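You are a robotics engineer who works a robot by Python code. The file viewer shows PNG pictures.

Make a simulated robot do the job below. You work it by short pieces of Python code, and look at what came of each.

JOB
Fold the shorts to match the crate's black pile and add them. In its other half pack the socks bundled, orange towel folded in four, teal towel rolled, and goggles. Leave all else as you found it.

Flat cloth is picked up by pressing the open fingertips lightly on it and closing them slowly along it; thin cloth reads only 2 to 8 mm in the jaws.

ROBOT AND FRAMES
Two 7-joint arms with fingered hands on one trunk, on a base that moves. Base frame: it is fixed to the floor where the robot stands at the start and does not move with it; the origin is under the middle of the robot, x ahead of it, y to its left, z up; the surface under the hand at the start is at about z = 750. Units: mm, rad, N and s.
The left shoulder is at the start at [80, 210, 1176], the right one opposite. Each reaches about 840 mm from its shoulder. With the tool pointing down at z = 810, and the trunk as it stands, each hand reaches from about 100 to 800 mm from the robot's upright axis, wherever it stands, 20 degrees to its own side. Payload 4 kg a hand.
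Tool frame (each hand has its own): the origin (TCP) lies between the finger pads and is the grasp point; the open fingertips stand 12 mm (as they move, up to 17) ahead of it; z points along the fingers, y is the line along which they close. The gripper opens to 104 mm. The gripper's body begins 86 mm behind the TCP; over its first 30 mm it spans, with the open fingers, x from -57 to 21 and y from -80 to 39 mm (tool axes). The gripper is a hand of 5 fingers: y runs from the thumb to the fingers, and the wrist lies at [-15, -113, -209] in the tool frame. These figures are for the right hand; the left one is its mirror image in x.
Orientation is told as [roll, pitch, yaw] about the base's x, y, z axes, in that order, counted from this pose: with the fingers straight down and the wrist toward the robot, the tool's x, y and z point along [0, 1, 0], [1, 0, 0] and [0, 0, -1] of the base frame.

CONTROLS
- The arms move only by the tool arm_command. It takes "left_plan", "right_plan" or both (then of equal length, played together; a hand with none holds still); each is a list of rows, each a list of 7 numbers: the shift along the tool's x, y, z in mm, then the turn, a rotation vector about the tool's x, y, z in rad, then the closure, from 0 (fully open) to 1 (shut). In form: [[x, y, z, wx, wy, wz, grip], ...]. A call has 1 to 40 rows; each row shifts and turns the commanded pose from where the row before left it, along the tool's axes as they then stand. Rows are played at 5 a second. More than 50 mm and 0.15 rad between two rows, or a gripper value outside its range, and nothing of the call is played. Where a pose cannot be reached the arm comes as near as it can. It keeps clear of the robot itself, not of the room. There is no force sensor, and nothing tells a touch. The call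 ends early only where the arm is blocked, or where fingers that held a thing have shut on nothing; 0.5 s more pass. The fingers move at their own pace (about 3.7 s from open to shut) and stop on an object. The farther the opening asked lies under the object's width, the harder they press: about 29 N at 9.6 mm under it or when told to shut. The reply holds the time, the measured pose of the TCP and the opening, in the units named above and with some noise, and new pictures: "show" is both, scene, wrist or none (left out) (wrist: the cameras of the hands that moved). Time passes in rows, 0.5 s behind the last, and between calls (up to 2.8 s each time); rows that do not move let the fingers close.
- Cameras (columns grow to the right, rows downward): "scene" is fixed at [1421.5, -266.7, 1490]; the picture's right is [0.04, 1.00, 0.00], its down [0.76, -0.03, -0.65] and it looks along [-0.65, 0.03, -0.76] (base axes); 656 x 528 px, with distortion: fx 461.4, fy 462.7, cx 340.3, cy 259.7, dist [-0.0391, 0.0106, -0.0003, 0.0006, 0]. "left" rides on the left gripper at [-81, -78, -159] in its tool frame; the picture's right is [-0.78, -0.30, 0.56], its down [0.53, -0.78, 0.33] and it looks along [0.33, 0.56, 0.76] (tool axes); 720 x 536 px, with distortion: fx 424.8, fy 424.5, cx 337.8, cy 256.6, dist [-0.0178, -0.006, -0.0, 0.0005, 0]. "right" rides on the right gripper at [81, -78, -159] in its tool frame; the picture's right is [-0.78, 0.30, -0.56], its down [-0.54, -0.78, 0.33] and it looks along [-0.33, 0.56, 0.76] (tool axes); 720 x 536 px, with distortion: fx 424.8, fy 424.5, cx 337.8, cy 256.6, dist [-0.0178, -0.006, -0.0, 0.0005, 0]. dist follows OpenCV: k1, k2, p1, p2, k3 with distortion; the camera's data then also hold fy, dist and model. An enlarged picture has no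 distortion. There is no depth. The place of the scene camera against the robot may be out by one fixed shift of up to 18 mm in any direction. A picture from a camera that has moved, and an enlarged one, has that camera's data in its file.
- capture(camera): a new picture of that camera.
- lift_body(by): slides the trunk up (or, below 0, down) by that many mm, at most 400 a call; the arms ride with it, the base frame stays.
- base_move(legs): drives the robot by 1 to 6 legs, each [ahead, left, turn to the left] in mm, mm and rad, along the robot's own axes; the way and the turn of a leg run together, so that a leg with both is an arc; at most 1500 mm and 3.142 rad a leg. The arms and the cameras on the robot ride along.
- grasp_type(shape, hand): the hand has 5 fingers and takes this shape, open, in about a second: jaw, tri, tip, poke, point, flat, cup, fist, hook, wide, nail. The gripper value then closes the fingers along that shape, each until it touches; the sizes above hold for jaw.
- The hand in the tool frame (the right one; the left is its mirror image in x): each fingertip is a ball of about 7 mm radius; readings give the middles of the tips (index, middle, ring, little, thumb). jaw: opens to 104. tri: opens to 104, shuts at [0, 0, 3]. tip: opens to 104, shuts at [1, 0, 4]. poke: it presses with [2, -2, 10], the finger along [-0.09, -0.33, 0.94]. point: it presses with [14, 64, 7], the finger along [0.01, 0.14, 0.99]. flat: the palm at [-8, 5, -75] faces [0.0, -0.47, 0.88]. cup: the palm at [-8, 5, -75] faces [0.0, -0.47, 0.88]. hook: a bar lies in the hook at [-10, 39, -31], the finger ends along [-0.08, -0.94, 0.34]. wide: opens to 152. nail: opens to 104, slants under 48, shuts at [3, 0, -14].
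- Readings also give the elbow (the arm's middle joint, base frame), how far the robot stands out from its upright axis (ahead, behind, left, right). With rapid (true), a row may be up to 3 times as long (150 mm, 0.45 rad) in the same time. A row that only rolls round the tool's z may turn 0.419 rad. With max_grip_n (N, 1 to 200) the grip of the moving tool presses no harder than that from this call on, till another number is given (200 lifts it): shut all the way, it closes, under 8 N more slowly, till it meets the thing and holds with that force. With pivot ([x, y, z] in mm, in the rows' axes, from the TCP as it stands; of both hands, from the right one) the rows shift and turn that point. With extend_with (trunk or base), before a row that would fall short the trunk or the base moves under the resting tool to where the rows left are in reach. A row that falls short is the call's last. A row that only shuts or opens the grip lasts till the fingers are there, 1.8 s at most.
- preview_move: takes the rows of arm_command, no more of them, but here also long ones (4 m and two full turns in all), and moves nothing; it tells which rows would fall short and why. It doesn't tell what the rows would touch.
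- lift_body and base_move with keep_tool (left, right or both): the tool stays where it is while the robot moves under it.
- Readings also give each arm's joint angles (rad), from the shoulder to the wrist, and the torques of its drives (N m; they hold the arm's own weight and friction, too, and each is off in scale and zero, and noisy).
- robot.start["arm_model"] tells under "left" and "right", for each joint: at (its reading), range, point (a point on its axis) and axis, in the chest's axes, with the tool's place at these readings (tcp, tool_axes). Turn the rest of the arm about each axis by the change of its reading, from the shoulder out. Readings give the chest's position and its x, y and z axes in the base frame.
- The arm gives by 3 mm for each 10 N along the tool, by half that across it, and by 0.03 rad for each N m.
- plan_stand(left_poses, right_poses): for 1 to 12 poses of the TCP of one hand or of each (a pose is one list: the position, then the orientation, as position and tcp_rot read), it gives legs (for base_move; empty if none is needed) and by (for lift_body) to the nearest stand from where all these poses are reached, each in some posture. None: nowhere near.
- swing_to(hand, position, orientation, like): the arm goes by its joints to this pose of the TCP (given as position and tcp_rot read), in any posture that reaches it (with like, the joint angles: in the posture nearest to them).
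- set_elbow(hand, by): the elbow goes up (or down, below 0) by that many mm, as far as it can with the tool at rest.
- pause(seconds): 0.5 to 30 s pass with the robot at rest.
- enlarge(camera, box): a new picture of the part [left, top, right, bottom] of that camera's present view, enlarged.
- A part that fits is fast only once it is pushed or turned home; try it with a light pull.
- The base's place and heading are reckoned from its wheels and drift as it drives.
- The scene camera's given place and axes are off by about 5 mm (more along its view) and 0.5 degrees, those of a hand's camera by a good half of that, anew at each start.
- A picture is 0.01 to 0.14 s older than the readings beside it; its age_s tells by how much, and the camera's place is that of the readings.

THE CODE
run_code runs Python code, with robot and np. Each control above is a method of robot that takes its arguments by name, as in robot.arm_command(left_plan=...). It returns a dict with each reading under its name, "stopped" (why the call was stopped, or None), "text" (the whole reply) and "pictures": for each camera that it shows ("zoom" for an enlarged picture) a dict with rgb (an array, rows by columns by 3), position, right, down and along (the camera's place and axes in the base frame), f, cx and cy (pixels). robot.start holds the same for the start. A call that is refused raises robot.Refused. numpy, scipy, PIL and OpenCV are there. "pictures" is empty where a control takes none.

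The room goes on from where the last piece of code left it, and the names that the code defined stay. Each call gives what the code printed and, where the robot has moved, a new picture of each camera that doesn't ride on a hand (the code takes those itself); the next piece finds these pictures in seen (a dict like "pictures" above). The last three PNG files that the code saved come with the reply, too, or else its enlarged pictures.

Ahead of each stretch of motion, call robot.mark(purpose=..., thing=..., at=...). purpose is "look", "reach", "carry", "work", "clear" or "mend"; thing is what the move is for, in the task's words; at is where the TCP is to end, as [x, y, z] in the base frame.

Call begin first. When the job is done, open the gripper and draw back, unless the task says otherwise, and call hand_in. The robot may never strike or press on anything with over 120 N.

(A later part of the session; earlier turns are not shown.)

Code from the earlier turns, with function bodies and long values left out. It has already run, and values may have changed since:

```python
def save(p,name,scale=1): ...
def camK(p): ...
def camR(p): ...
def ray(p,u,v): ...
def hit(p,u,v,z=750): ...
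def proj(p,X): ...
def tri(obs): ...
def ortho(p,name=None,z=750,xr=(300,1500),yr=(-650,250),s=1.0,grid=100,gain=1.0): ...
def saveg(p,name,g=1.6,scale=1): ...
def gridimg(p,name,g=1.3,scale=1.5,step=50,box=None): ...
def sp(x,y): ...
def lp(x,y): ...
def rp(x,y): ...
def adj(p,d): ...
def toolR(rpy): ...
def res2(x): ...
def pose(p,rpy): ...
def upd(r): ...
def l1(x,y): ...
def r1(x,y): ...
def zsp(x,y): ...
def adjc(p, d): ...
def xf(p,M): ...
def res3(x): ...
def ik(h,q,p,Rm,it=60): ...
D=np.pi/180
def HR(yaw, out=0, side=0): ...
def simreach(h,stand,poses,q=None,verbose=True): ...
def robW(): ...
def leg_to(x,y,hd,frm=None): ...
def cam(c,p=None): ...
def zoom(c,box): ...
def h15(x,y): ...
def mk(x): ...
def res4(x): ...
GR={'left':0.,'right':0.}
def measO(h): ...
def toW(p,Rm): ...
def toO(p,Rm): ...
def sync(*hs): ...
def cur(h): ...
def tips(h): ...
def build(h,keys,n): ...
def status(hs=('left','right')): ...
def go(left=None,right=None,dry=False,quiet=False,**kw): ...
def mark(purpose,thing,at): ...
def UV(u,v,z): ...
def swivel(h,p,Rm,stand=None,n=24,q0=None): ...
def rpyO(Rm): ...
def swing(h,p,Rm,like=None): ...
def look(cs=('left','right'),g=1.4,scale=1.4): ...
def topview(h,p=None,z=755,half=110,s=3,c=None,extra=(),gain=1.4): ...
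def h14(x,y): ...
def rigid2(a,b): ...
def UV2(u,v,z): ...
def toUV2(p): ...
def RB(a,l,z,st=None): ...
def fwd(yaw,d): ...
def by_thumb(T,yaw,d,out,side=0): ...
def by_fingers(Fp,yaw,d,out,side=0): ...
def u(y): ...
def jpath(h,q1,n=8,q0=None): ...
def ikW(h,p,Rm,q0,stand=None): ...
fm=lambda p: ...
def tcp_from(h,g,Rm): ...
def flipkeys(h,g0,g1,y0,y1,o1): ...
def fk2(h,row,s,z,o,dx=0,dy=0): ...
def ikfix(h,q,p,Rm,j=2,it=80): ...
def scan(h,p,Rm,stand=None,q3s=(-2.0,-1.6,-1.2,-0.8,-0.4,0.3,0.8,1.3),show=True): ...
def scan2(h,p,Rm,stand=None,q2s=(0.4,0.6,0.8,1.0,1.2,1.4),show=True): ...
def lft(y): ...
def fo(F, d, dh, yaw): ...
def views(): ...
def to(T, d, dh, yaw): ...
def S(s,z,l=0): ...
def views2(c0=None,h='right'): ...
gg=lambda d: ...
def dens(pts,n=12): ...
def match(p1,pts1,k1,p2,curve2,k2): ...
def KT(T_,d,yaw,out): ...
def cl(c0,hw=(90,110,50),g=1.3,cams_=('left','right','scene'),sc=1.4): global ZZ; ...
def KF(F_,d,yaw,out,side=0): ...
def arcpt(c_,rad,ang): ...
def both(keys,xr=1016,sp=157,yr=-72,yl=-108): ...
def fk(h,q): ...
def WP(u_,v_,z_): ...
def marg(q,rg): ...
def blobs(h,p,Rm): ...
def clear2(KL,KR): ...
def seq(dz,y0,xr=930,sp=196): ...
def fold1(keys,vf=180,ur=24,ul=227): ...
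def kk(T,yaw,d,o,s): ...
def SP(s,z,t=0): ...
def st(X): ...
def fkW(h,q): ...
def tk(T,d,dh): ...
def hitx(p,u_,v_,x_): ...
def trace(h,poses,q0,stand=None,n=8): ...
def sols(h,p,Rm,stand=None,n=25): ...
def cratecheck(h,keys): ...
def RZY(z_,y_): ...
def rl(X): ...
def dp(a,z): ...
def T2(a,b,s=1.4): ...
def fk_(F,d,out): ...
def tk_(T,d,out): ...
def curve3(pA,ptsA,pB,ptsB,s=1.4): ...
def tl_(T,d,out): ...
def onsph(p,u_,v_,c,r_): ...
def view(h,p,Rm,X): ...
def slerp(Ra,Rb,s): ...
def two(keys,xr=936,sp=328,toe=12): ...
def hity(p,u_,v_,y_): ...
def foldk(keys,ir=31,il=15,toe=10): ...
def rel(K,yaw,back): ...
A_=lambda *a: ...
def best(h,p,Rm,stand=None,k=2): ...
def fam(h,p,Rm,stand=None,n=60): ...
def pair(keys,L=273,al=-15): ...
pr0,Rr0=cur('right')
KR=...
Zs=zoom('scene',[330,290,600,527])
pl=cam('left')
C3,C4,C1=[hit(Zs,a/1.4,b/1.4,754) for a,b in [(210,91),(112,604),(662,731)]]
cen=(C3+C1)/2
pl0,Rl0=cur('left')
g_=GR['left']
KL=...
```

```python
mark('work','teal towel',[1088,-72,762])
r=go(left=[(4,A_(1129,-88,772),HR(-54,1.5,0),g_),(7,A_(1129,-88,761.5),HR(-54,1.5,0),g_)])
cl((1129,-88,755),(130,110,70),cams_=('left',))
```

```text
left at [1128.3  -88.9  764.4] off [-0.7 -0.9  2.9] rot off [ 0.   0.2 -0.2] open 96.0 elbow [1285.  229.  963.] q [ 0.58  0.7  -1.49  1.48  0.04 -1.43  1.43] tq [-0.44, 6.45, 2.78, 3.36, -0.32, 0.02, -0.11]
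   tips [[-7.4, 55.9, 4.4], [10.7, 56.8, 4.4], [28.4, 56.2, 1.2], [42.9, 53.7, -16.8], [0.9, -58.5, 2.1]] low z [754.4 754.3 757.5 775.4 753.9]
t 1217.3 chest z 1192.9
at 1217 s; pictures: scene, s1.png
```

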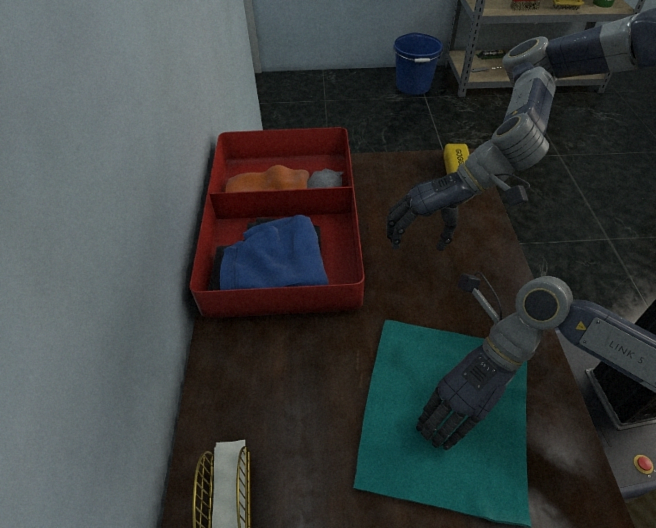

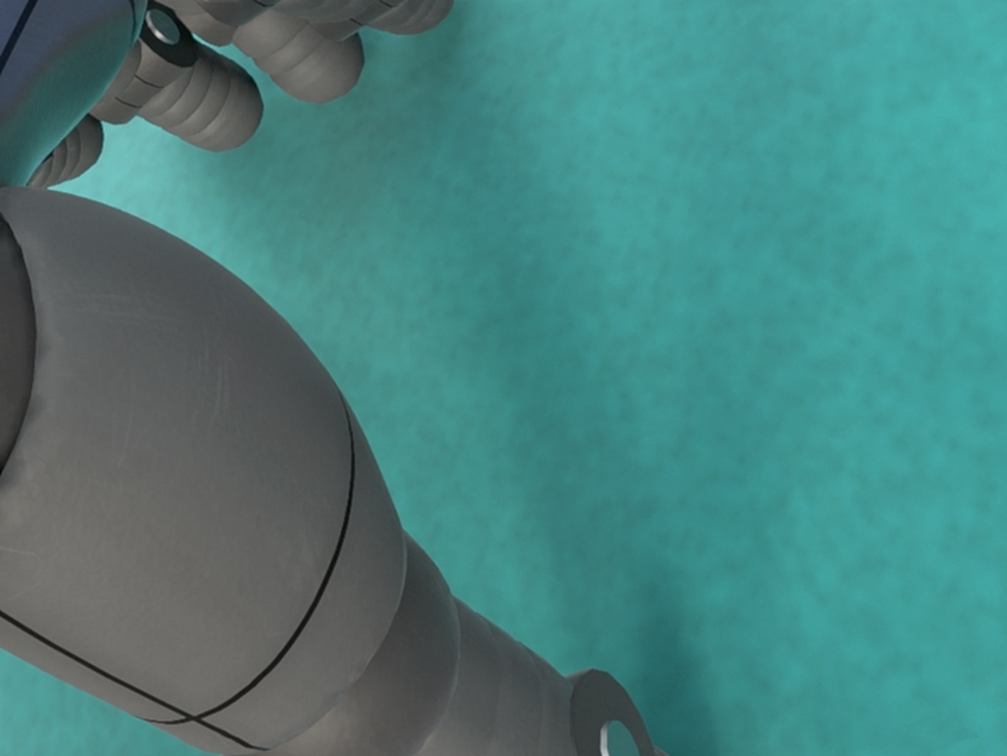

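```python
r=go(left=[(2,A_(1127,-87,762.3),HR(-59,1.5,0),g_),(14,A_(1090,-73,762.3),HR(-124,1.5,0),g_),(16,A_(1088,-72,762.3),HR(-128,1.5,0),g_)])
Zs=zoom('scene',[310,280,580,517]); saveg(Zs,'s3.png',1.5,1.4)
pl=cam('left'); saveg(pl,'s1.png',1.3,1.0)
```

```text
left at [1087.6  -73.1  764.7] off [-0.4 -1.1  2.4] rot off [ 0.1 -0.1  0.1] open 92.8 elbow [1376.  202. 1087.] q [ 0.77  1.18 -1.99  1.48  1.06 -0.49  0.18] tq [0.57, 9.13, 3.92, 2.12, -0.28, 0.71, -0.19]
   tips [[-5.7, 56.1, 4.1], [10.7, 56.8, 4.4], [28.4, 56.2, 1.2], [42.9, 53.7, -16.8], [0.6, -54.4, 3.2]] low z [754.9 754.6 757.8 775.7 753.2]
t 1220.7 chest z 1193.0
at 1221 s; pictures: scene, s3.png, s1.png
```

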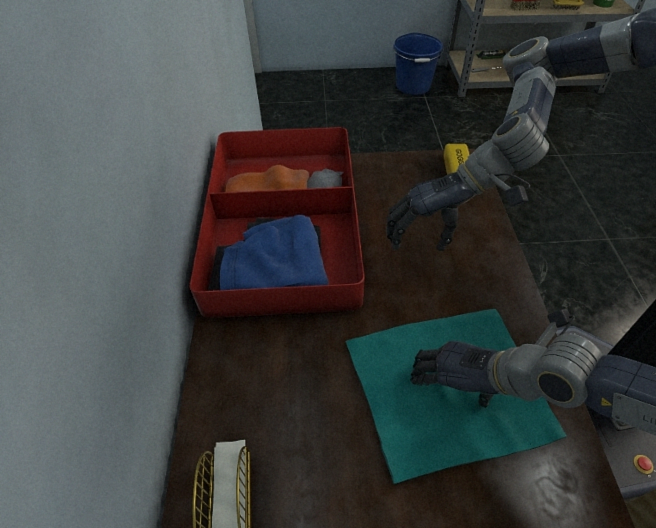

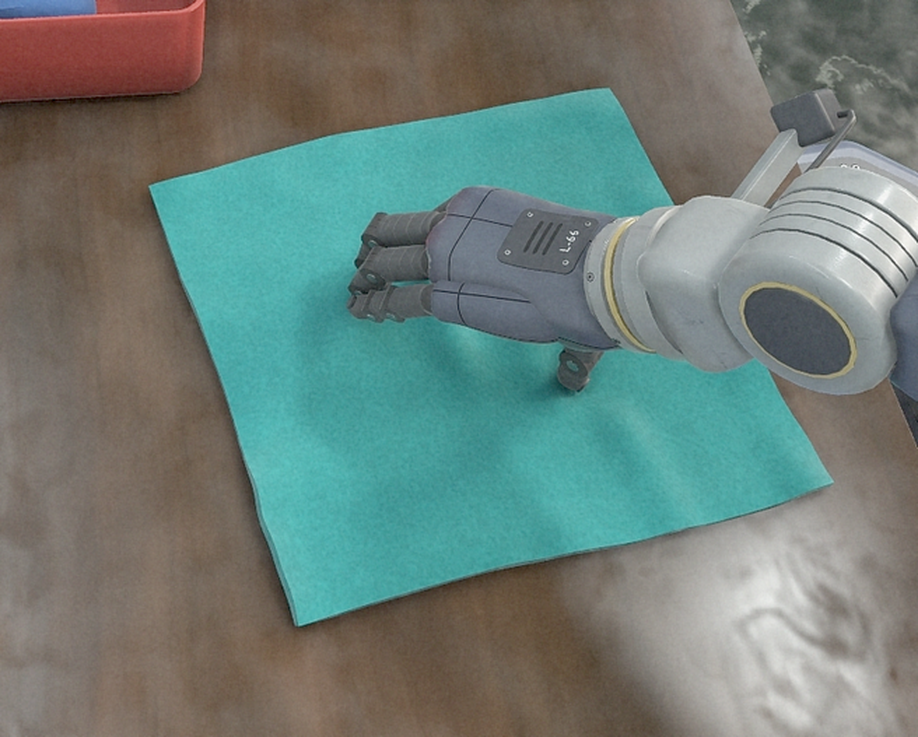

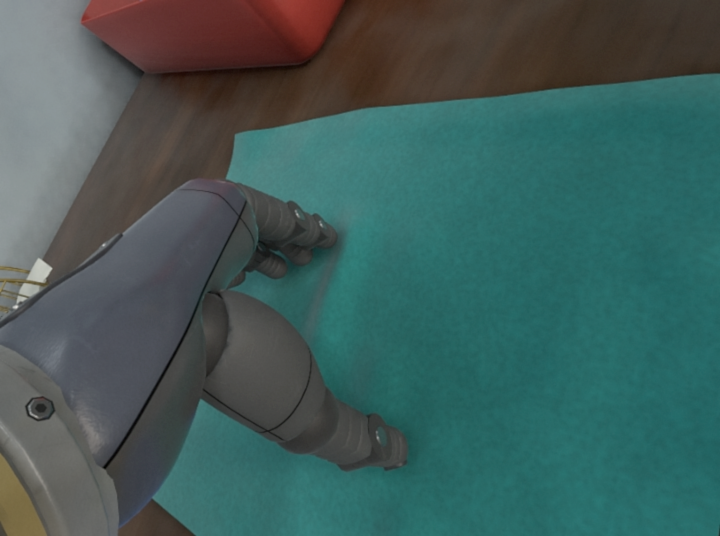

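```python
Q={k:hit(Zs,a/1.4,b/1.4,754) for k,(a,b) in {'farR':(149,186),'farL':(298,625),'nearL':(833,483),'nearR':(610,89)}.items()}
for k,v in Q.items(): print(k,v.round())
e_=Q['farL']-Q['farR']; print(np.linalg.norm(e_),np.degrees(np.arctan2(e_[1],e_[0])), np.linalg.norm(Q['nearL']-Q['farL']))
print('left cam farR',hit(pl,234,134,754).round())
```

```text
farR [ 993. -247.  754.]
farL [1235. -188.  754.]
nearL [1181.   90.  754.]
nearR [938.  41. 754.]
248.60876534875882 13.642758743482263 283.6422401916584
left cam farR [ 992. -259.  754.]
at 1221 s; pictures: none, as the robot has not moved
```

```python
EA=A_(993,-252,754); EB=A_(1235,-191,754); ee=(EB-EA)/np.linalg.norm(EB-EA); nn=A_(ee[1],-ee[0],0); EC=(EA+EB)/2; yw=np.degrees(np.arctan2(nn[1],nn[0])); print(yw)
def both(keys,C,ee,nn,yw,half=81,toe=7,side=8):
    KL=[];KR=[]
    for n_,s_,z_,o_,g_ in keys:
        b=C+nn*s_; b=A_(b[0],b[1],z_)
        KR.append((n_,b-ee*half,HR(yw+toe,o_,side),g_)); KL.append((n_,b+ee*half,HR(yw-toe,o_,-side),g_))
    return KL,KR
kl,kr=both([(18,-36,790,1.5,gg(62))],EC,ee,nn,yw)
KL=[(3,A_(1090,-74,785),HR(-127,1.5,0),gg(104)),(9,A_(1150,-120,810),HR(-108,2,-4),gg(84))]+kl
KR=[(6,A_(885,-125,862),HR(-85,8,8),gg(76))]+kr
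go(left=KL,right=KR,dry=True); print(clear2(KL,KR))
```

```text
-75.85239461299832
left max step 17.1 rot 0.057
right max step 21.5 rot 0.026
every row is in reach
left fingertips at the last pose, as now bent (base frame): [[1215.0, -209.0, 789.0], [1232.0, -207.0, 787.0], [1249.0, -204.0, 787.0], [1266.0, -199.0, 803.0], [1204.0, -100.0, 786.0]]
right fingertips at the last pose, as now bent (base frame): [[1081.0, -232.0, 789.0], [1065.0, -239.0, 786.0], [1050.0, -247.0, 788.0], [1035.0, -254.0, 799.0], [1042.0, -156.0, 786.0]]
left model: max err 0.3 lowest elbow [1365.  206. 1061.] last elbow [1365.  206. 1061.] q [ 0.75  1.1  -1.72  1.27  0.73 -0.72  0.9 ]
right model: max err 0.2 lowest elbow [ 539.  150. 1026.] last elbow [ 695.   46. 1057.] q [ 0.18  1.1  -1.55  0.95  0.78 -0.72  0.84]
[(125, 246), (120, 242), (116, 237), (110, 235), (107, 237), (107, 241), (108, 246), (108, 249), (105, 248), (98, 243), (91, 237), (82, 230), (73, 222), (62, 213), (50, 202), (36, 190), (22, 176), (6, 162)]
at 1221 s; pictures: scene
```

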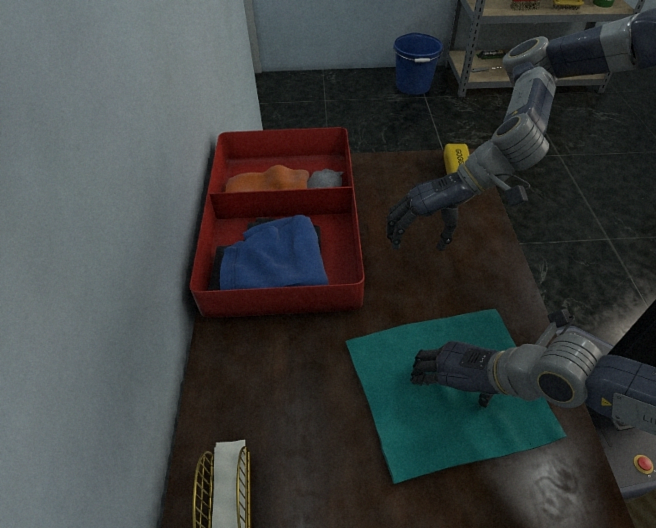

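```python
kl,kr=both([(18,-36,788,1.5,gg(62))],EC,ee,nn,yw,half=84,toe=5,side=9)
KL=[(3,A_(1090,-74,785),HR(-127,1.5,0),gg(104)),(9,A_(1155,-120,810),HR(-106,2,-5),gg(84))]+kl
KR=[(5,A_(885,-115,860),HR(-85,8,8),gg(76)),(12,A_(975,-160,835),HR(-77,4,9),gg(66))]+kr
print(clear2(KL,KR)[-3:], cratecheck('right',KR))
mark('reach','teal towel',kr[0][1].tolist())
r=go(left=KL,right=KR)
cl(EC,(170,170,85)); Zl,Zr,Zs=ZZ['left'],ZZ['right'],ZZ['scene']
pl=cam('left'); pr=cam('right'); saveg(pl,'s1.png',1.3,1.3); saveg(pr,'s2.png',1.3,1.3); saveg(Zs,'s3.png',1.4,1.3)
```

```text
[(24, 178), (18, 173), (12, 168)] (np.float64(17.5), 'row', 14, 'blob', 2, 'wall', 2)
left at [1187.1 -166.9  788.7] off [ 0.5 -0.9  0.7] rot off [ 0.  -0.1 -0.2] open 48.1 elbow [1365.  212. 1055.] q [ 0.77  1.08 -1.7   1.29  0.71 -0.74  0.92] tq [0.65, 10.62, 4.95, 3.56, -0.49, 0.77, -0.06]
   tips [[-6.2, 31.2, 4.2], [11.5, 31.7, 3.8], [26.9, 32.0, 0.6], [41.9, 32.4, -11.9], [0.3, -31.6, 3.2]] low z [779.3 777.  777.8 787.8 777.7]
right at [1024.6 -207.   788.3] off [0.9 0.1 0.3] rot off [ 0.2 -0.2  0.3] open 47.7 elbow [ 690.   50. 1049.] q [ 0.2   1.07 -1.51  0.98  0.74 -0.74  0.87] tq [0.42, 12.78, 5.8, 4.36, -0.33, 1.18, 0.04]
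   tips [[5.7, 30.6, 4.1], [-11.3, 31.0, 3.6], [-26.7, 31.5, -0.5], [-42.8, 35.2, -11.7], [0.3, -32.6, 2.9]] low z [778.9 776.7 778.3 786.8 777.7]
t 1224.9 chest z 1193.2
at 1225 s; pictures: scene, s1.png, s2.png, s3.png
```

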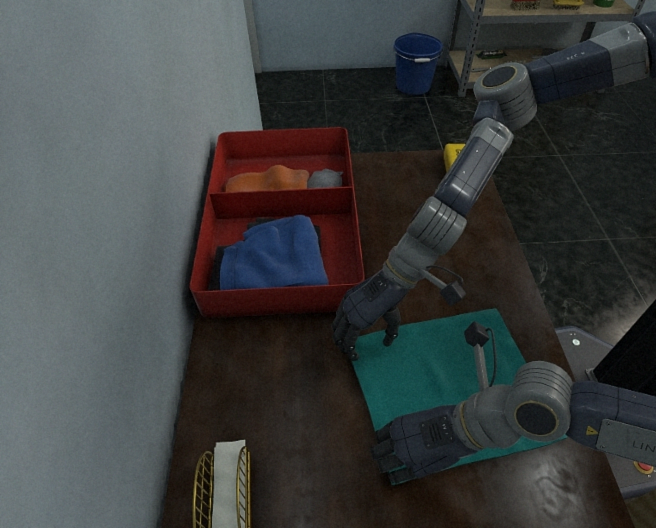

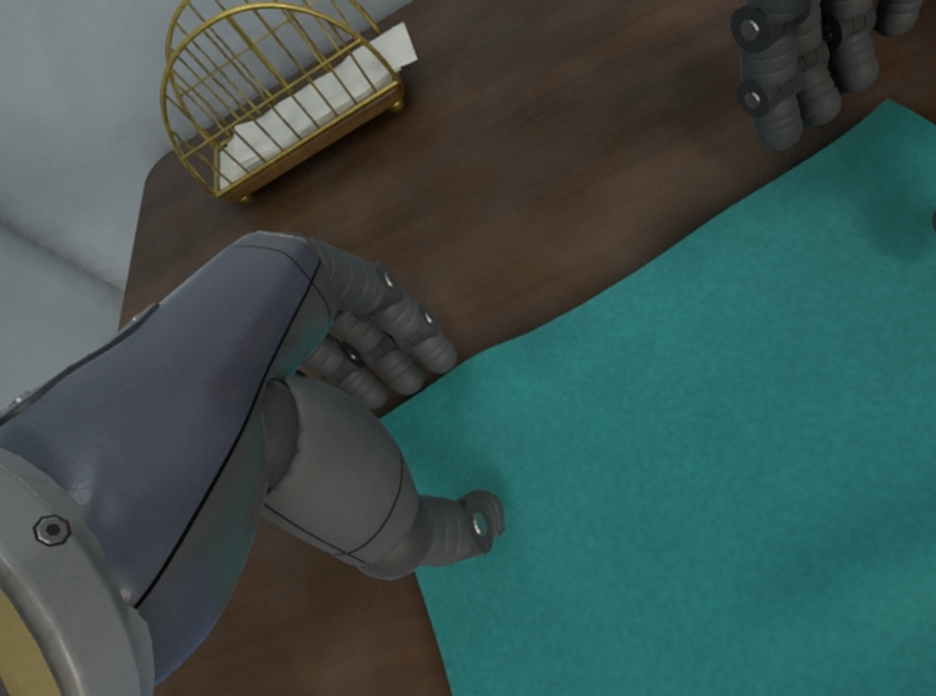

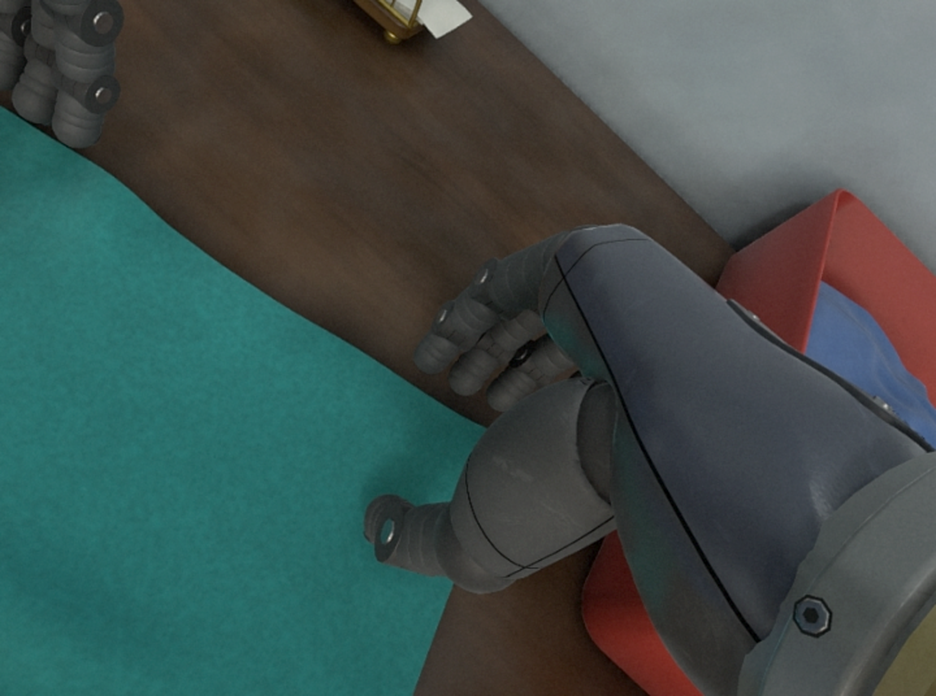

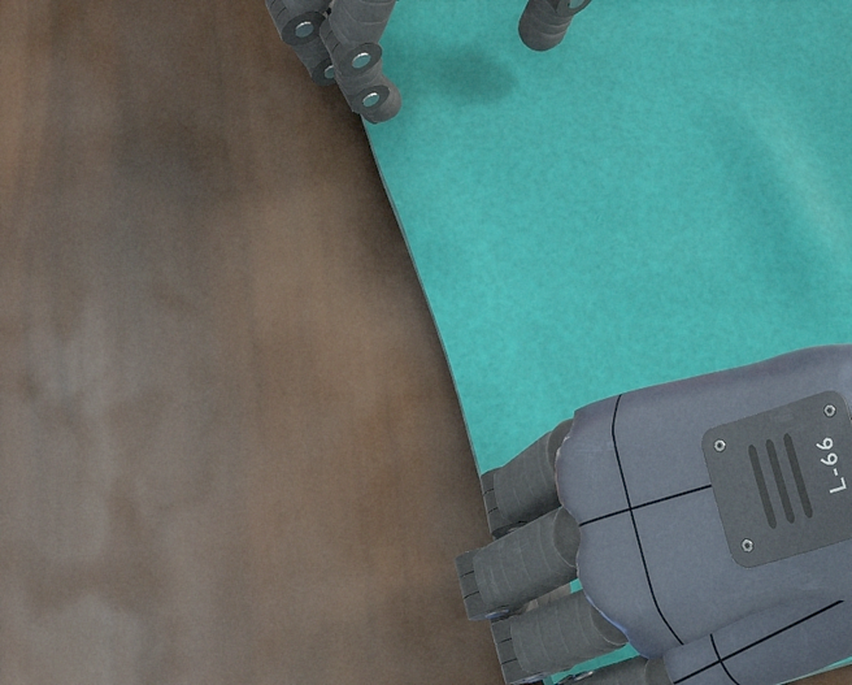

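```python
def en(X): return np.round([(X-EC)@ee,(X-EC)@nn],1)
print('L edge',[en(hit(pl,a/1.3,b/1.3,755)) for a,b in [(385,417),(420,392),(470,357),(520,337),(620,280),(740,200),(850,130),(888,100)]], 'side',en(hit(pl,430/1.3,620/1.3,755)))
print('R edge',[en(hit(pr,a/1.3,b/1.3,755)) for a,b in [(485,427),(440,400),(370,355),(280,303),(180,232),(110,175),(10,110)]],'side',en(hit(pr,440/1.3,620/1.3,755)))
print('tips L',[en(t_) for t_ in tips('left')]); print('tips R',[en(t_) for t_ in tips('right')])
```

```text
L edge [array([116.2,   5.3]), array([96.2,  6.4]), array([68.5,  7.5]), array([45.1,  2.2]), array([-2.5, -0.9]), array([-59. ,   0.2]), array([-107.4,   -0.3]), array([-125.7,    1.8])] side [128.2 -80. ]
R edge [array([-114.2,   -1.2]), array([-90.5,  -1.8]), array([-54.5,  -1.6]), array([-12. ,  -3.7]), array([35.9, -0.8]), array([70.5,  4. ]), array([114. ,   4.2])] side [-124.5  -79.7]
tips L [array([74.8, -4.5]), array([92.2, -2.4]), array([107.8,  -0.8]), array([124.5,   0.8]), array([ 86.8, -66.5])]
tips R [array([-74.2,  -5.9]), array([-90.9,  -3.9]), array([-106.7,   -2.1]), array([-124. ,    2.9]), array([-85.2, -68.3])]
at 1225 s; pictures: none, as the robot has not moved
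```

```python
pl0,Rl0=cur('left'); pr0,Rr0=cur('right')
pL=A_(*(pl0+nn*3.5)[:2],761.5); pR=A_(*(pr0-nn*1)[:2],762)
KL=[(3,pL+[0,0,8],Rl0,gg(62)),(6,pL,Rl0,gg(62)),(16,pL,Rl0,1.0),(18,pL,Rl0,1.0)]
KR=[(3,pR+[0,0,8],Rr0,gg(62)),(6,pR,Rr0,gg(62)),(16,pR,Rr0,1.0),(18,pR,Rr0,1.0)]
r=go(left=KL,right=KR,max_grip_n=14)
Zs=zoom('scene',[320,310,480,490]); saveg(Zs,'s3.png',1.5,1.2)
pl=cam('left'); pr=cam('right'); saveg(pl,'s1.png',1.3,1.3); saveg(pr,'s2.png',1.3,1.3)
```

```text
left at [1186.5 -171.1  765.1] off [-1.  -1.7  3.6] rot off [-0.3 -0.2 -0.4] open 9.7 elbow [1356.  211. 1043.] q [ 0.74  1.04 -1.7   1.21  0.68 -0.68  0.9 ] tq [0.88, 9.1, 3.06, 2.16, -0.21, -0.09, -0.1]
   tips [[-6.4, 11.2, 4.0], [11.4, 11.8, 1.3], [27.3, 8.3, 0.2], [42.5, 10.5, -11.6], [-2.2, -4.7, 1.1]] low z [755.5 755.4 753.9 763.3 757.2]
right at [1025.2 -205.9  764.2] off [1.7 0.2 2.2] rot off [-0.2 -0.3  0.4] open 9.9 elbow [ 697.   54. 1042.] q [ 0.17  1.04 -1.53  0.92  0.72 -0.67  0.88] tq [0.83, 11.45, 3.72, 2.16, -0.16, 0.12, -0.06]
   tips [[6.3, 12.5, 3.5], [-10.4, 10.9, 2.8], [-26.7, 8.4, 0.1], [-42.6, 8.4, -12.0], [1.8, -5.3, -0.2]] low z [755.1 753.1 753.1 762.5 757.5]
t 1230.5 chest z 1193.0
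at 1231 s; pictures: scene, s3.png, s1.png, s2.png
```

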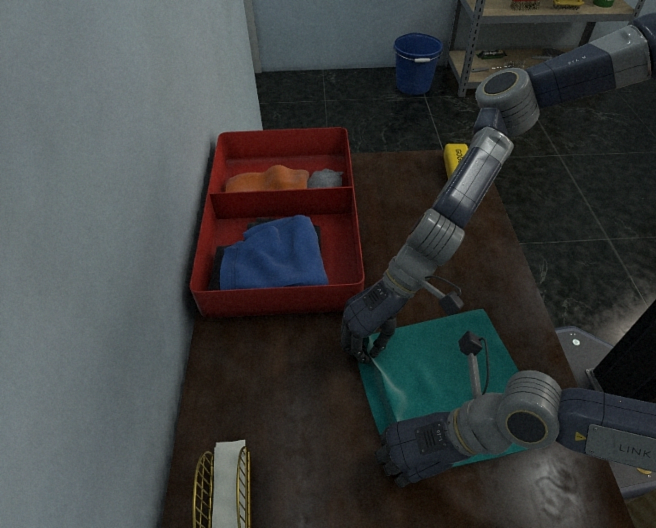

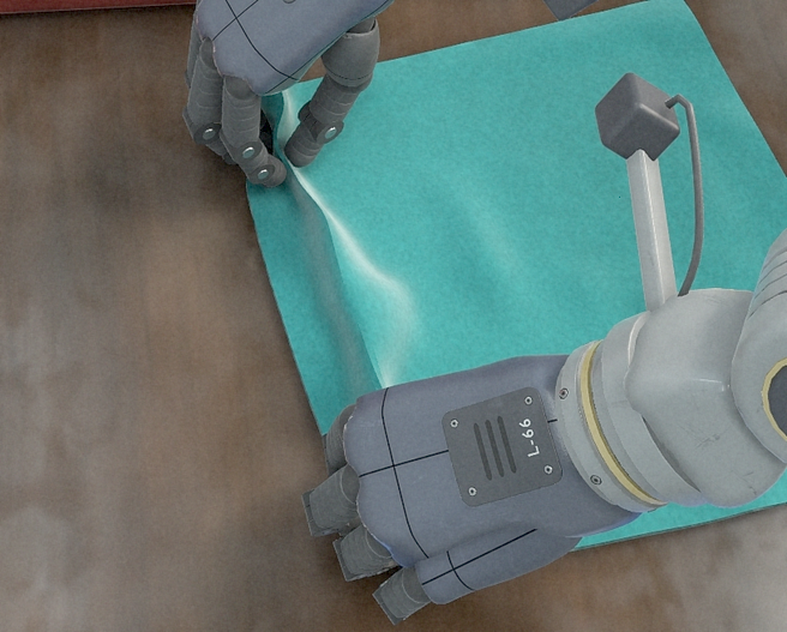

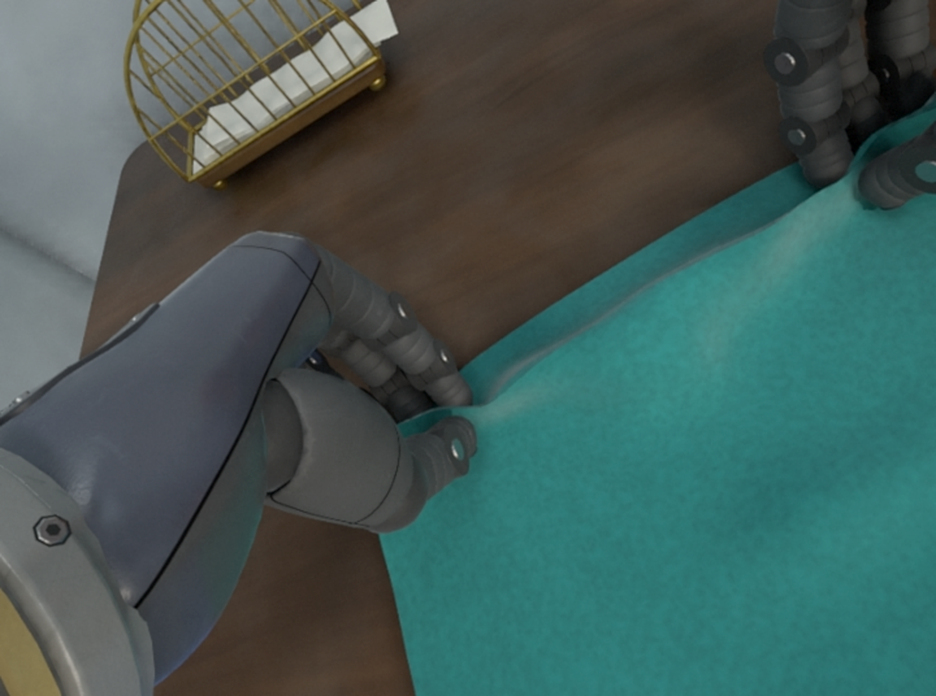

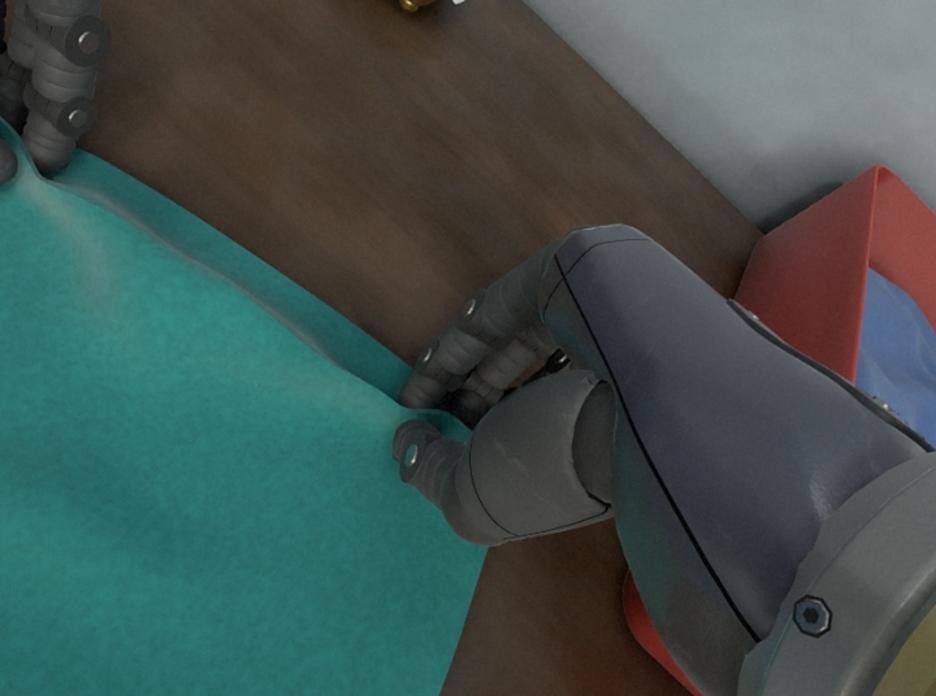

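```python
Zl=zoom('left',[270,240,470,390]); saveg(Zl,'s1.png',1.4,1.3)
Zr=zoom('right',[210,230,410,380]); saveg(Zr,'s2.png',1.4,1.3)
Zs=zoom('scene',[345,325,425,415]); saveg(Zs,'s3.png',1.5,1.2)
print([en(hit(pl,a/1.3,b/1.3,755)) for a,b in [(470,362),(600,272),(700,218),(790,166)]])
print('ridge',[ (en(X),X[2].round()) for X,e in [tri([(pl,640/1.3,290/1.3),(pr,225/1.3,275/1.3)])]])
ps=cam('scene'); print('near edge',en(hit(ps,485,310,754)))
```

```text
[array([63.9, -5.8]), array([ 3.7, -3.8]), array([-35.9,  -7.9]), array([-70.3, -10.2])]
ridge [(array([  1.6, -32.9]), np.float64(777.0))]
near edge [-110.3 -276.6]
at 1231 s; pictures: s1.png, s2.png, s3.png
```

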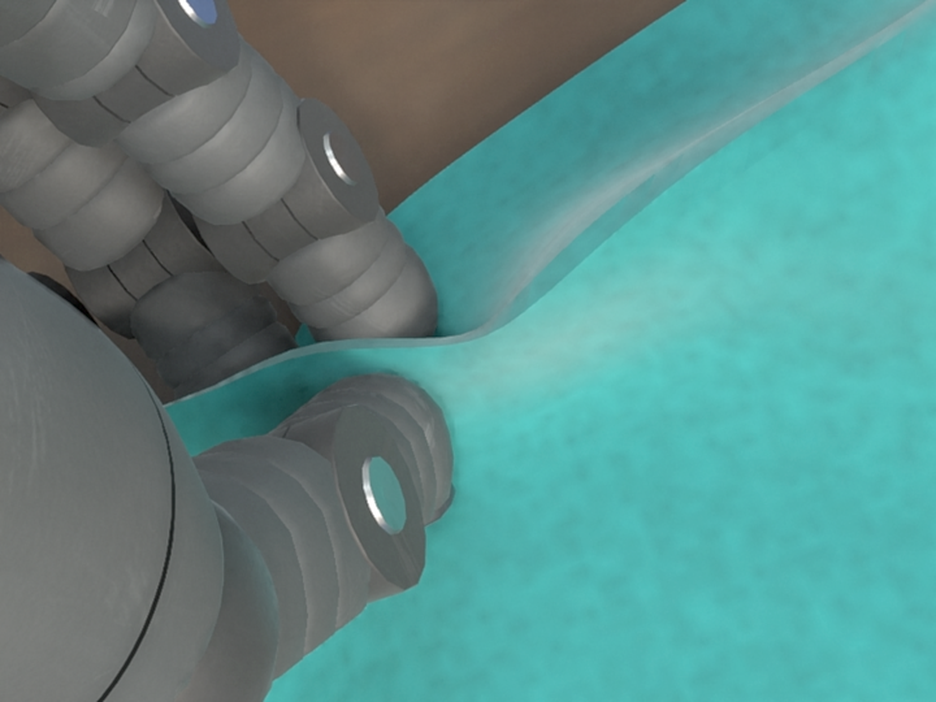

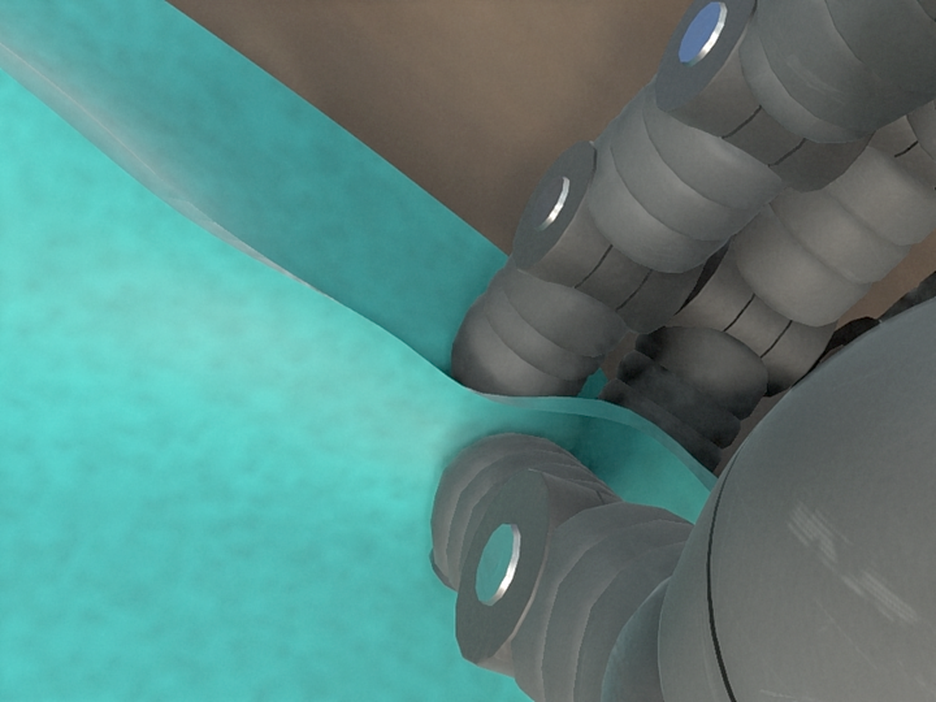

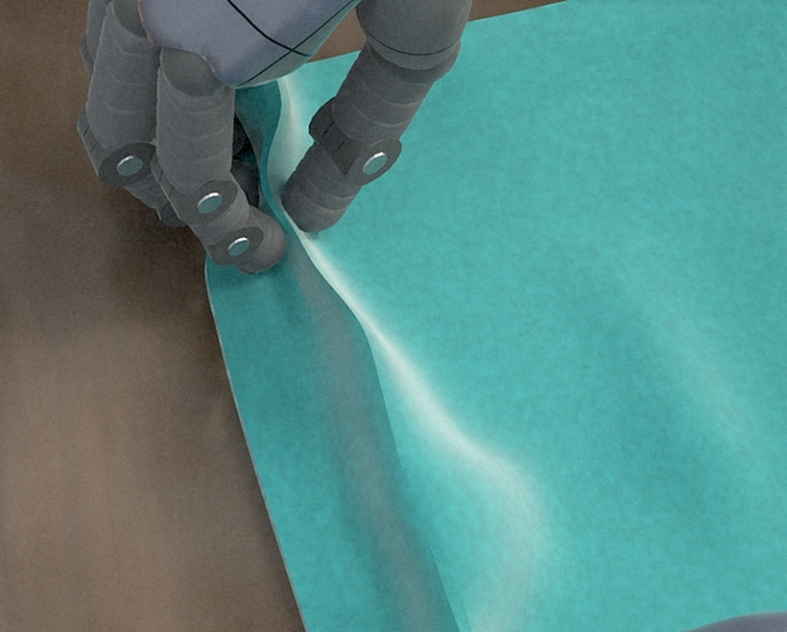

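```python
def bi(keys,g=1.0):
    KL=[];KR=[]
    for k in keys:
        n_,c_,yw_,o_,half,toe,side=k[:7]; g_=k[7] if len(k)>7 else g
        e_=A_(-np.sin(yw_*D),np.cos(yw_*D),0); c_=A_(*c_)
        KR.append((n_,c_-e_*half,HR(yw_+toe,o_,side),g_)); KL.append((n_,c_+e_*half,HR(yw_-toe,o_,-side),g_))
    return KL,KR
sync()
pl0,Rl0=cur('left'); pr0,Rr0=cur('right'); c0=(pl0+pr0)/2; hf=np.linalg.norm(pl0-pr0)/2; y0_=np.degrees(np.arctan2(*(pl0-pr0)[1::-1]))-90; print(c0,hf,y0_)
k1=[(4,(1104,-182,795),y0_,2,hf,5,9),(11,(1094,-150,925),-82,6,hf+1,5,9),(17,(1084,-190,1025),-89,13,hf+1.5,5,9),(26,(1082,-322,1025),-90,20,hf+1.5,5,9)]
KL,KR=bi(k1); go(left=KL,right=KR,dry=True); print(min(clear2(KL,KR)))
```

```text
[1105.81886724 -188.52516247  764.65      ] 82.5118476341429 -77.81153353037213
left max step 23.5 rot 0.026
right max step 22.3 rot 0.031
every row is in reach
left fingertips at the last pose, as now bent (base frame): [[1196.0, -319.0, 1023.0], [1214.0, -319.0, 1022.0], [1230.0, -316.0, 1020.0], [1247.0, -315.0, 1029.0], [1201.0, -303.0, 1019.0]]
right fingertips at the last pose, as now bent (base frame): [[1039.0, -325.0, 1024.0], [1022.0, -326.0, 1022.0], [1006.0, -324.0, 1022.0], [988.0, -323.0, 1031.0], [1033.0, -308.0, 1022.0]]
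left model: max err 0.3 lowest elbow [1358.  209. 1045.] last elbow [1332.  130. 1151.] q [ 0.48  1.44 -1.38  0.94  1.18 -0.66  0.39]
right model: max err 0.3 lowest elbow [ 698.   53. 1044.] last elbow [ 695.   18. 1141.] q [ 0.18  1.41 -1.33  1.01  0.56 -0.97  1.12]
(9, 165)
at 1231 s; pictures: scene
```

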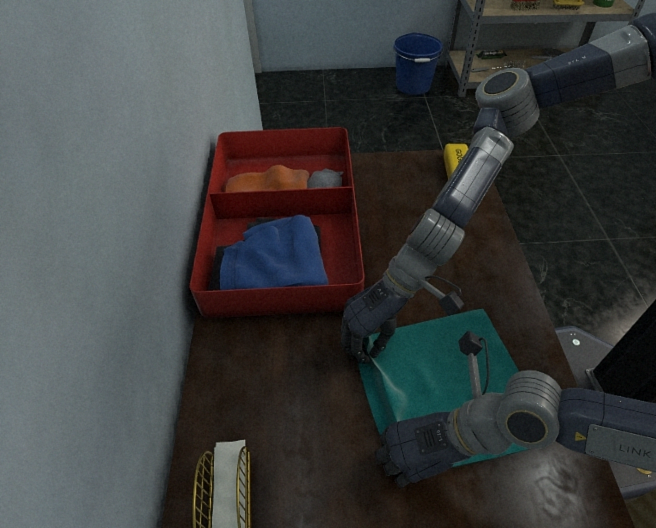

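```python
mark('work','teal towel',[1000,-70,775])
r=go(left=KL,right=KR); sync()
Zs=zoom('scene',[220,250,440,480]); saveg(Zs,'s3.png',1.5,1.3)
pl=cam('left'); pr=cam('right'); saveg(pl,'s1.png',1.3,1.3); saveg(pr,'s2.png',1.3,1.3)
```

```text
left at [1168.6 -321.4 1022.2] off [ 2.6  0.6 -2.8] rot off [0.  0.4 0. ] open 8.8 elbow [1336.  134. 1152.] q [ 0.5   1.45 -1.4   0.96  1.19 -0.65  0.41] tq [0.48, 13.9, 4.97, 1.91, -0.41, 1.31, 0.01]
   tips [[-5.4, 12.0, 4.2], [10.5, 9.7, 1.5], [27.0, 6.5, -0.3], [42.5, 7.3, -12.7], [-1.7, -3.5, -0.1]] low z [1016.2 1015.4 1013.2 1022.5 1014.4]
right at [ 997.3 -322.6 1023.4] off [-0.7 -0.6 -1.6] rot off [-0.1  0.3 -0.3] open 8.2 elbow [ 693.   18. 1140.] q [ 0.18  1.41 -1.34  1.03  0.54 -0.99  1.14] tq [0.35, 14.49, 5.95, 2.27, -0.64, 1.14, 0.06]
   tips [[6.2, 10.9, 3.3], [-11.1, 10.8, 3.7], [-27.8, 6.8, -0.1], [-43.4, 7.5, -11.7], [1.4, -3.5, -0.2]] low z [1018.  1015.  1014.6 1023.3 1015.6]
t 1236.4 chest z 1192.6
at 1237 s; pictures: scene, s3.png, s1.png, s2.png
```

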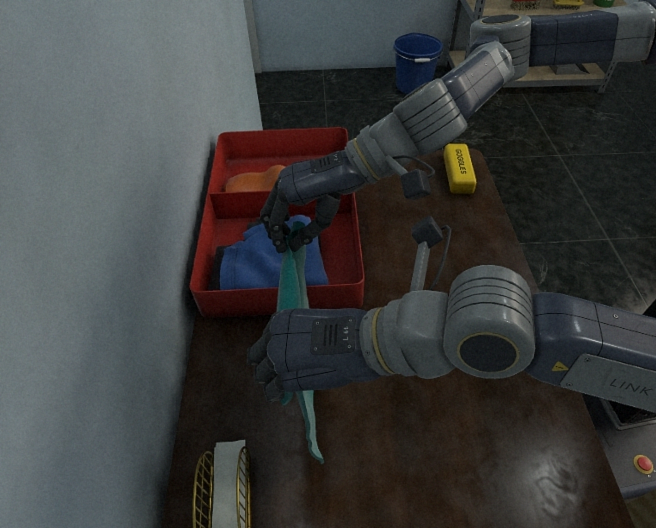

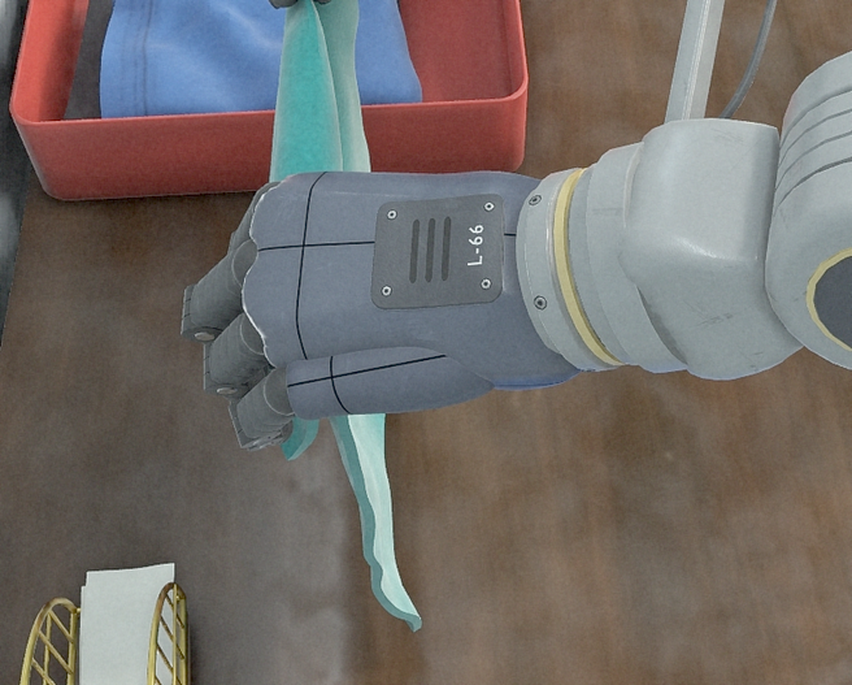

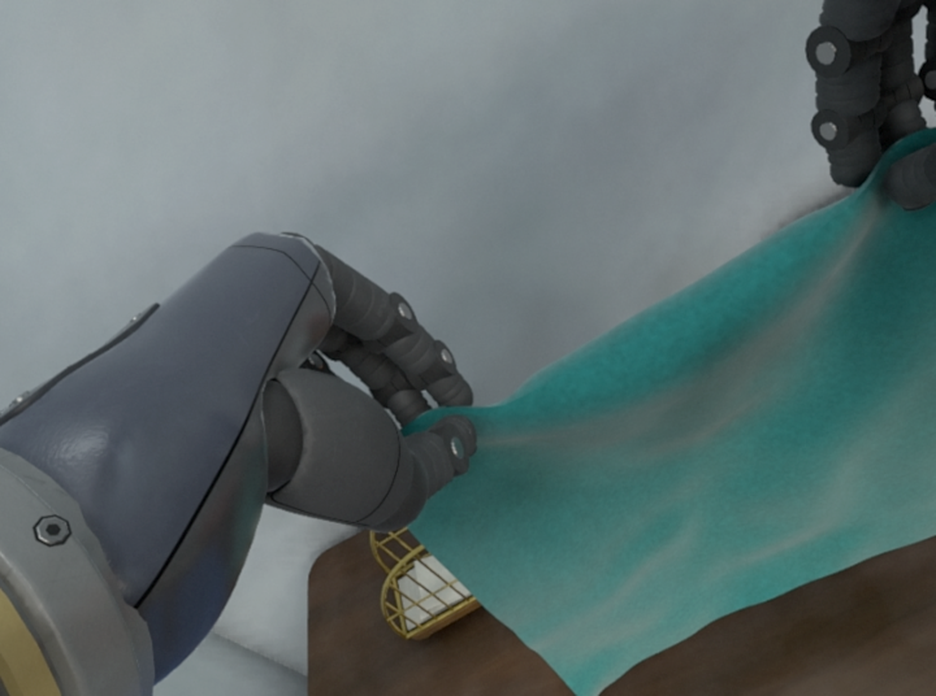

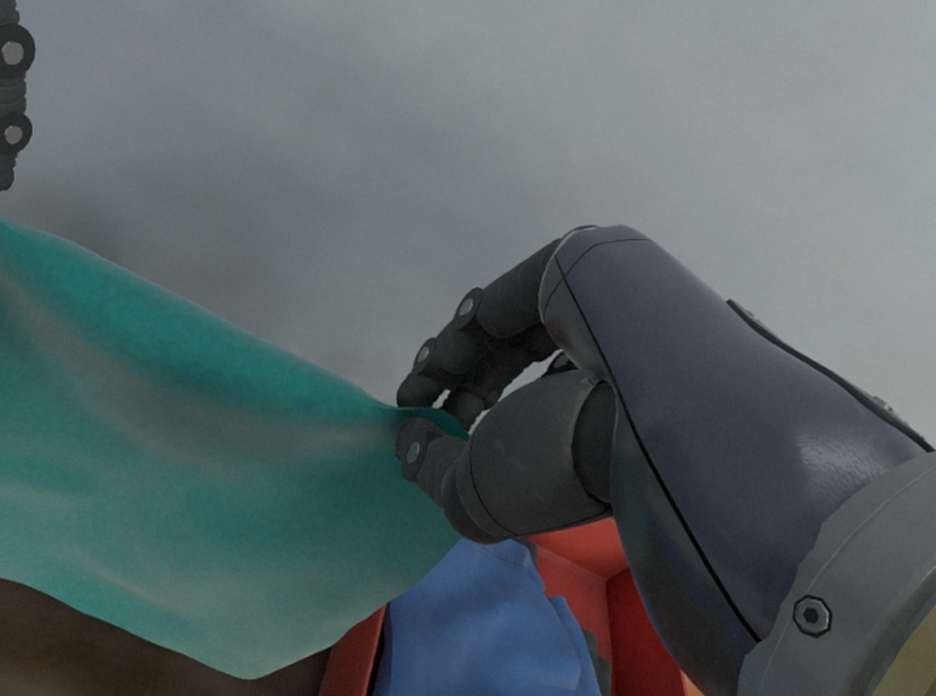

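```python
Zs=zoom('scene',[260,370,380,480]); saveg(Zs,'s3.png',1.5,1.2)
pl=cam('left'); pr=cam('right'); ps=cam('scene'); saveg(pl,'s1.png',1.3,1.3); saveg(pr,'s2.png',1.3,1.3)
```

```text
at 1241 s; pictures: s3.png, s1.png, s2.png
```

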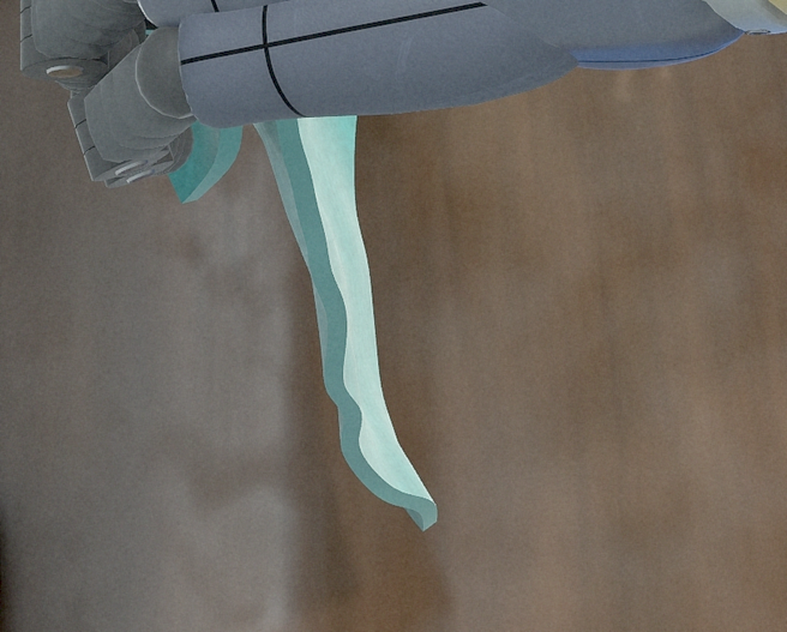

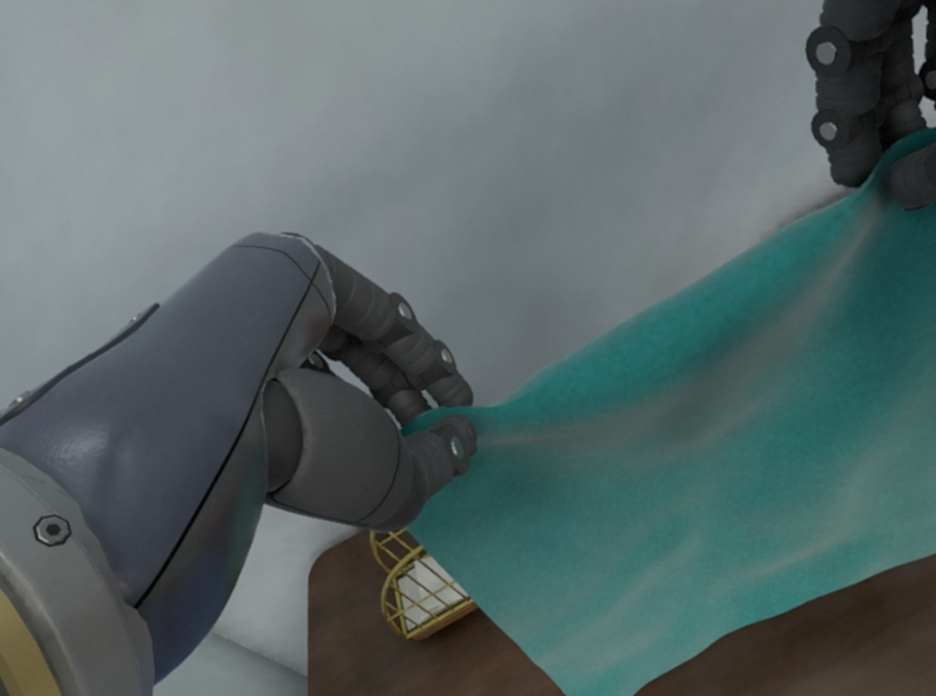

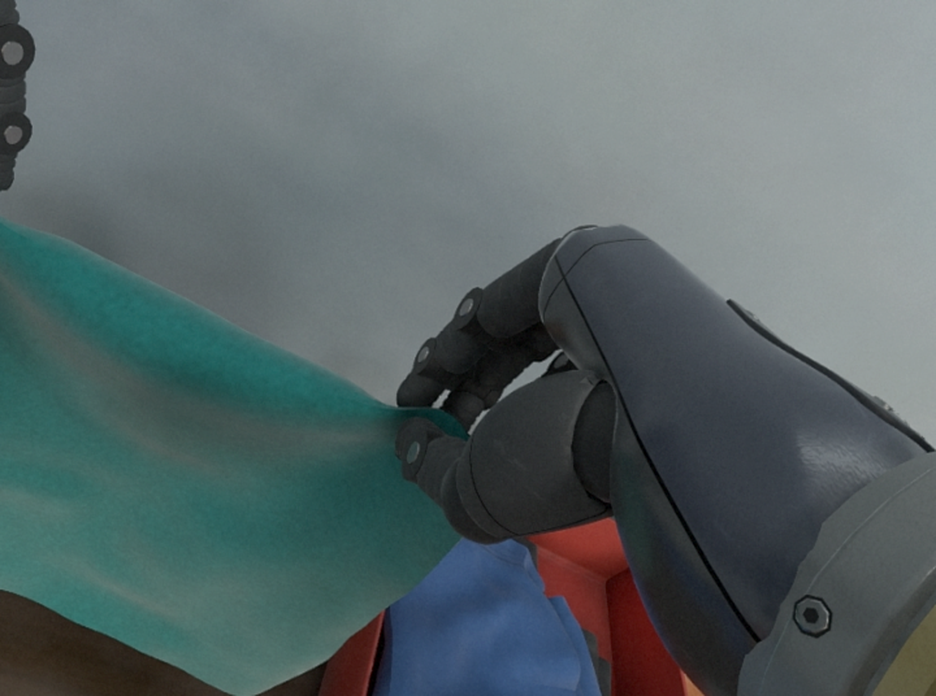

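```python
for x_ in (1195,1205,1215): print(hitx(Zs,428/1.2,525/1.2,x_).round())
print([onsph(pr,245/1.3,697/1.3,cur('right')[0],r_)[1] for r_ in (240,250)])
pl0,Rl0=cur('left'); pr0,Rr0=cur('right'); hf=np.linalg.norm(pl0-pr0)/2; print(hf)
k2=[(2,(1083,-322,1006),-90,19,85,5,9),(3,(1083,-290,998),-90,18,85,5,9),(4,(1083,-256,990),-90,17,85,5,9),(6,(1083,-200,968),-90,13,85,5,9),(10,(1083,-135,905),-90,3,85,4,10),(15,(1083,-68,825),-90,-14,85,2,11),(19,(1083,-42,792),-90,-28,85,0,11)]
k3=[(22,(1083,-50,778),-90,-38,85,0,11),(26,(1083,-78,772),-90,-48,85,0,11)]
KL,KR=bi(k2+k3); go(left=KL,right=KR,dry=True); print(min(clear2(KL,KR)))
```

```text
[1195. -287.  737.]
[1205. -287.  770.]
[1215. -286.  803.]
[array([ 980., -303.,  785.]), array([ 978., -306.,  775.])]
85.66762807502029
left max step 34.9 rot 0.060
right max step 34.9 rot 0.060
every row is in reach
left fingertips at the last pose, as now bent (base frame): [[1187.0, -69.0, 761.0], [1204.0, -69.0, 761.0], [1221.0, -67.0, 762.0], [1237.0, -77.0, 766.0], [1193.0, -61.0, 775.0]]
right fingertips at the last pose, as now bent (base frame): [[1034.0, -72.0, 763.0], [1017.0, -73.0, 761.0], [999.0, -73.0, 763.0], [983.0, -84.0, 766.0], [1026.0, -65.0, 776.0]]
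left model: max err 0.3 lowest elbow [1329.  148. 1086.] last elbow [1289.  120. 1087.] q [ 0.33  1.2  -1.64  0.58  1.64 -1.4   0.08]
right model: max err 0.2 lowest elbow [ 659.   72. 1024.] last elbow [ 729.   49. 1044.] q [ 0.06  1.07 -1.29  0.69  1.32 -1.38  0.66]
(11, 170)
at 1241 s; pictures: scene
```

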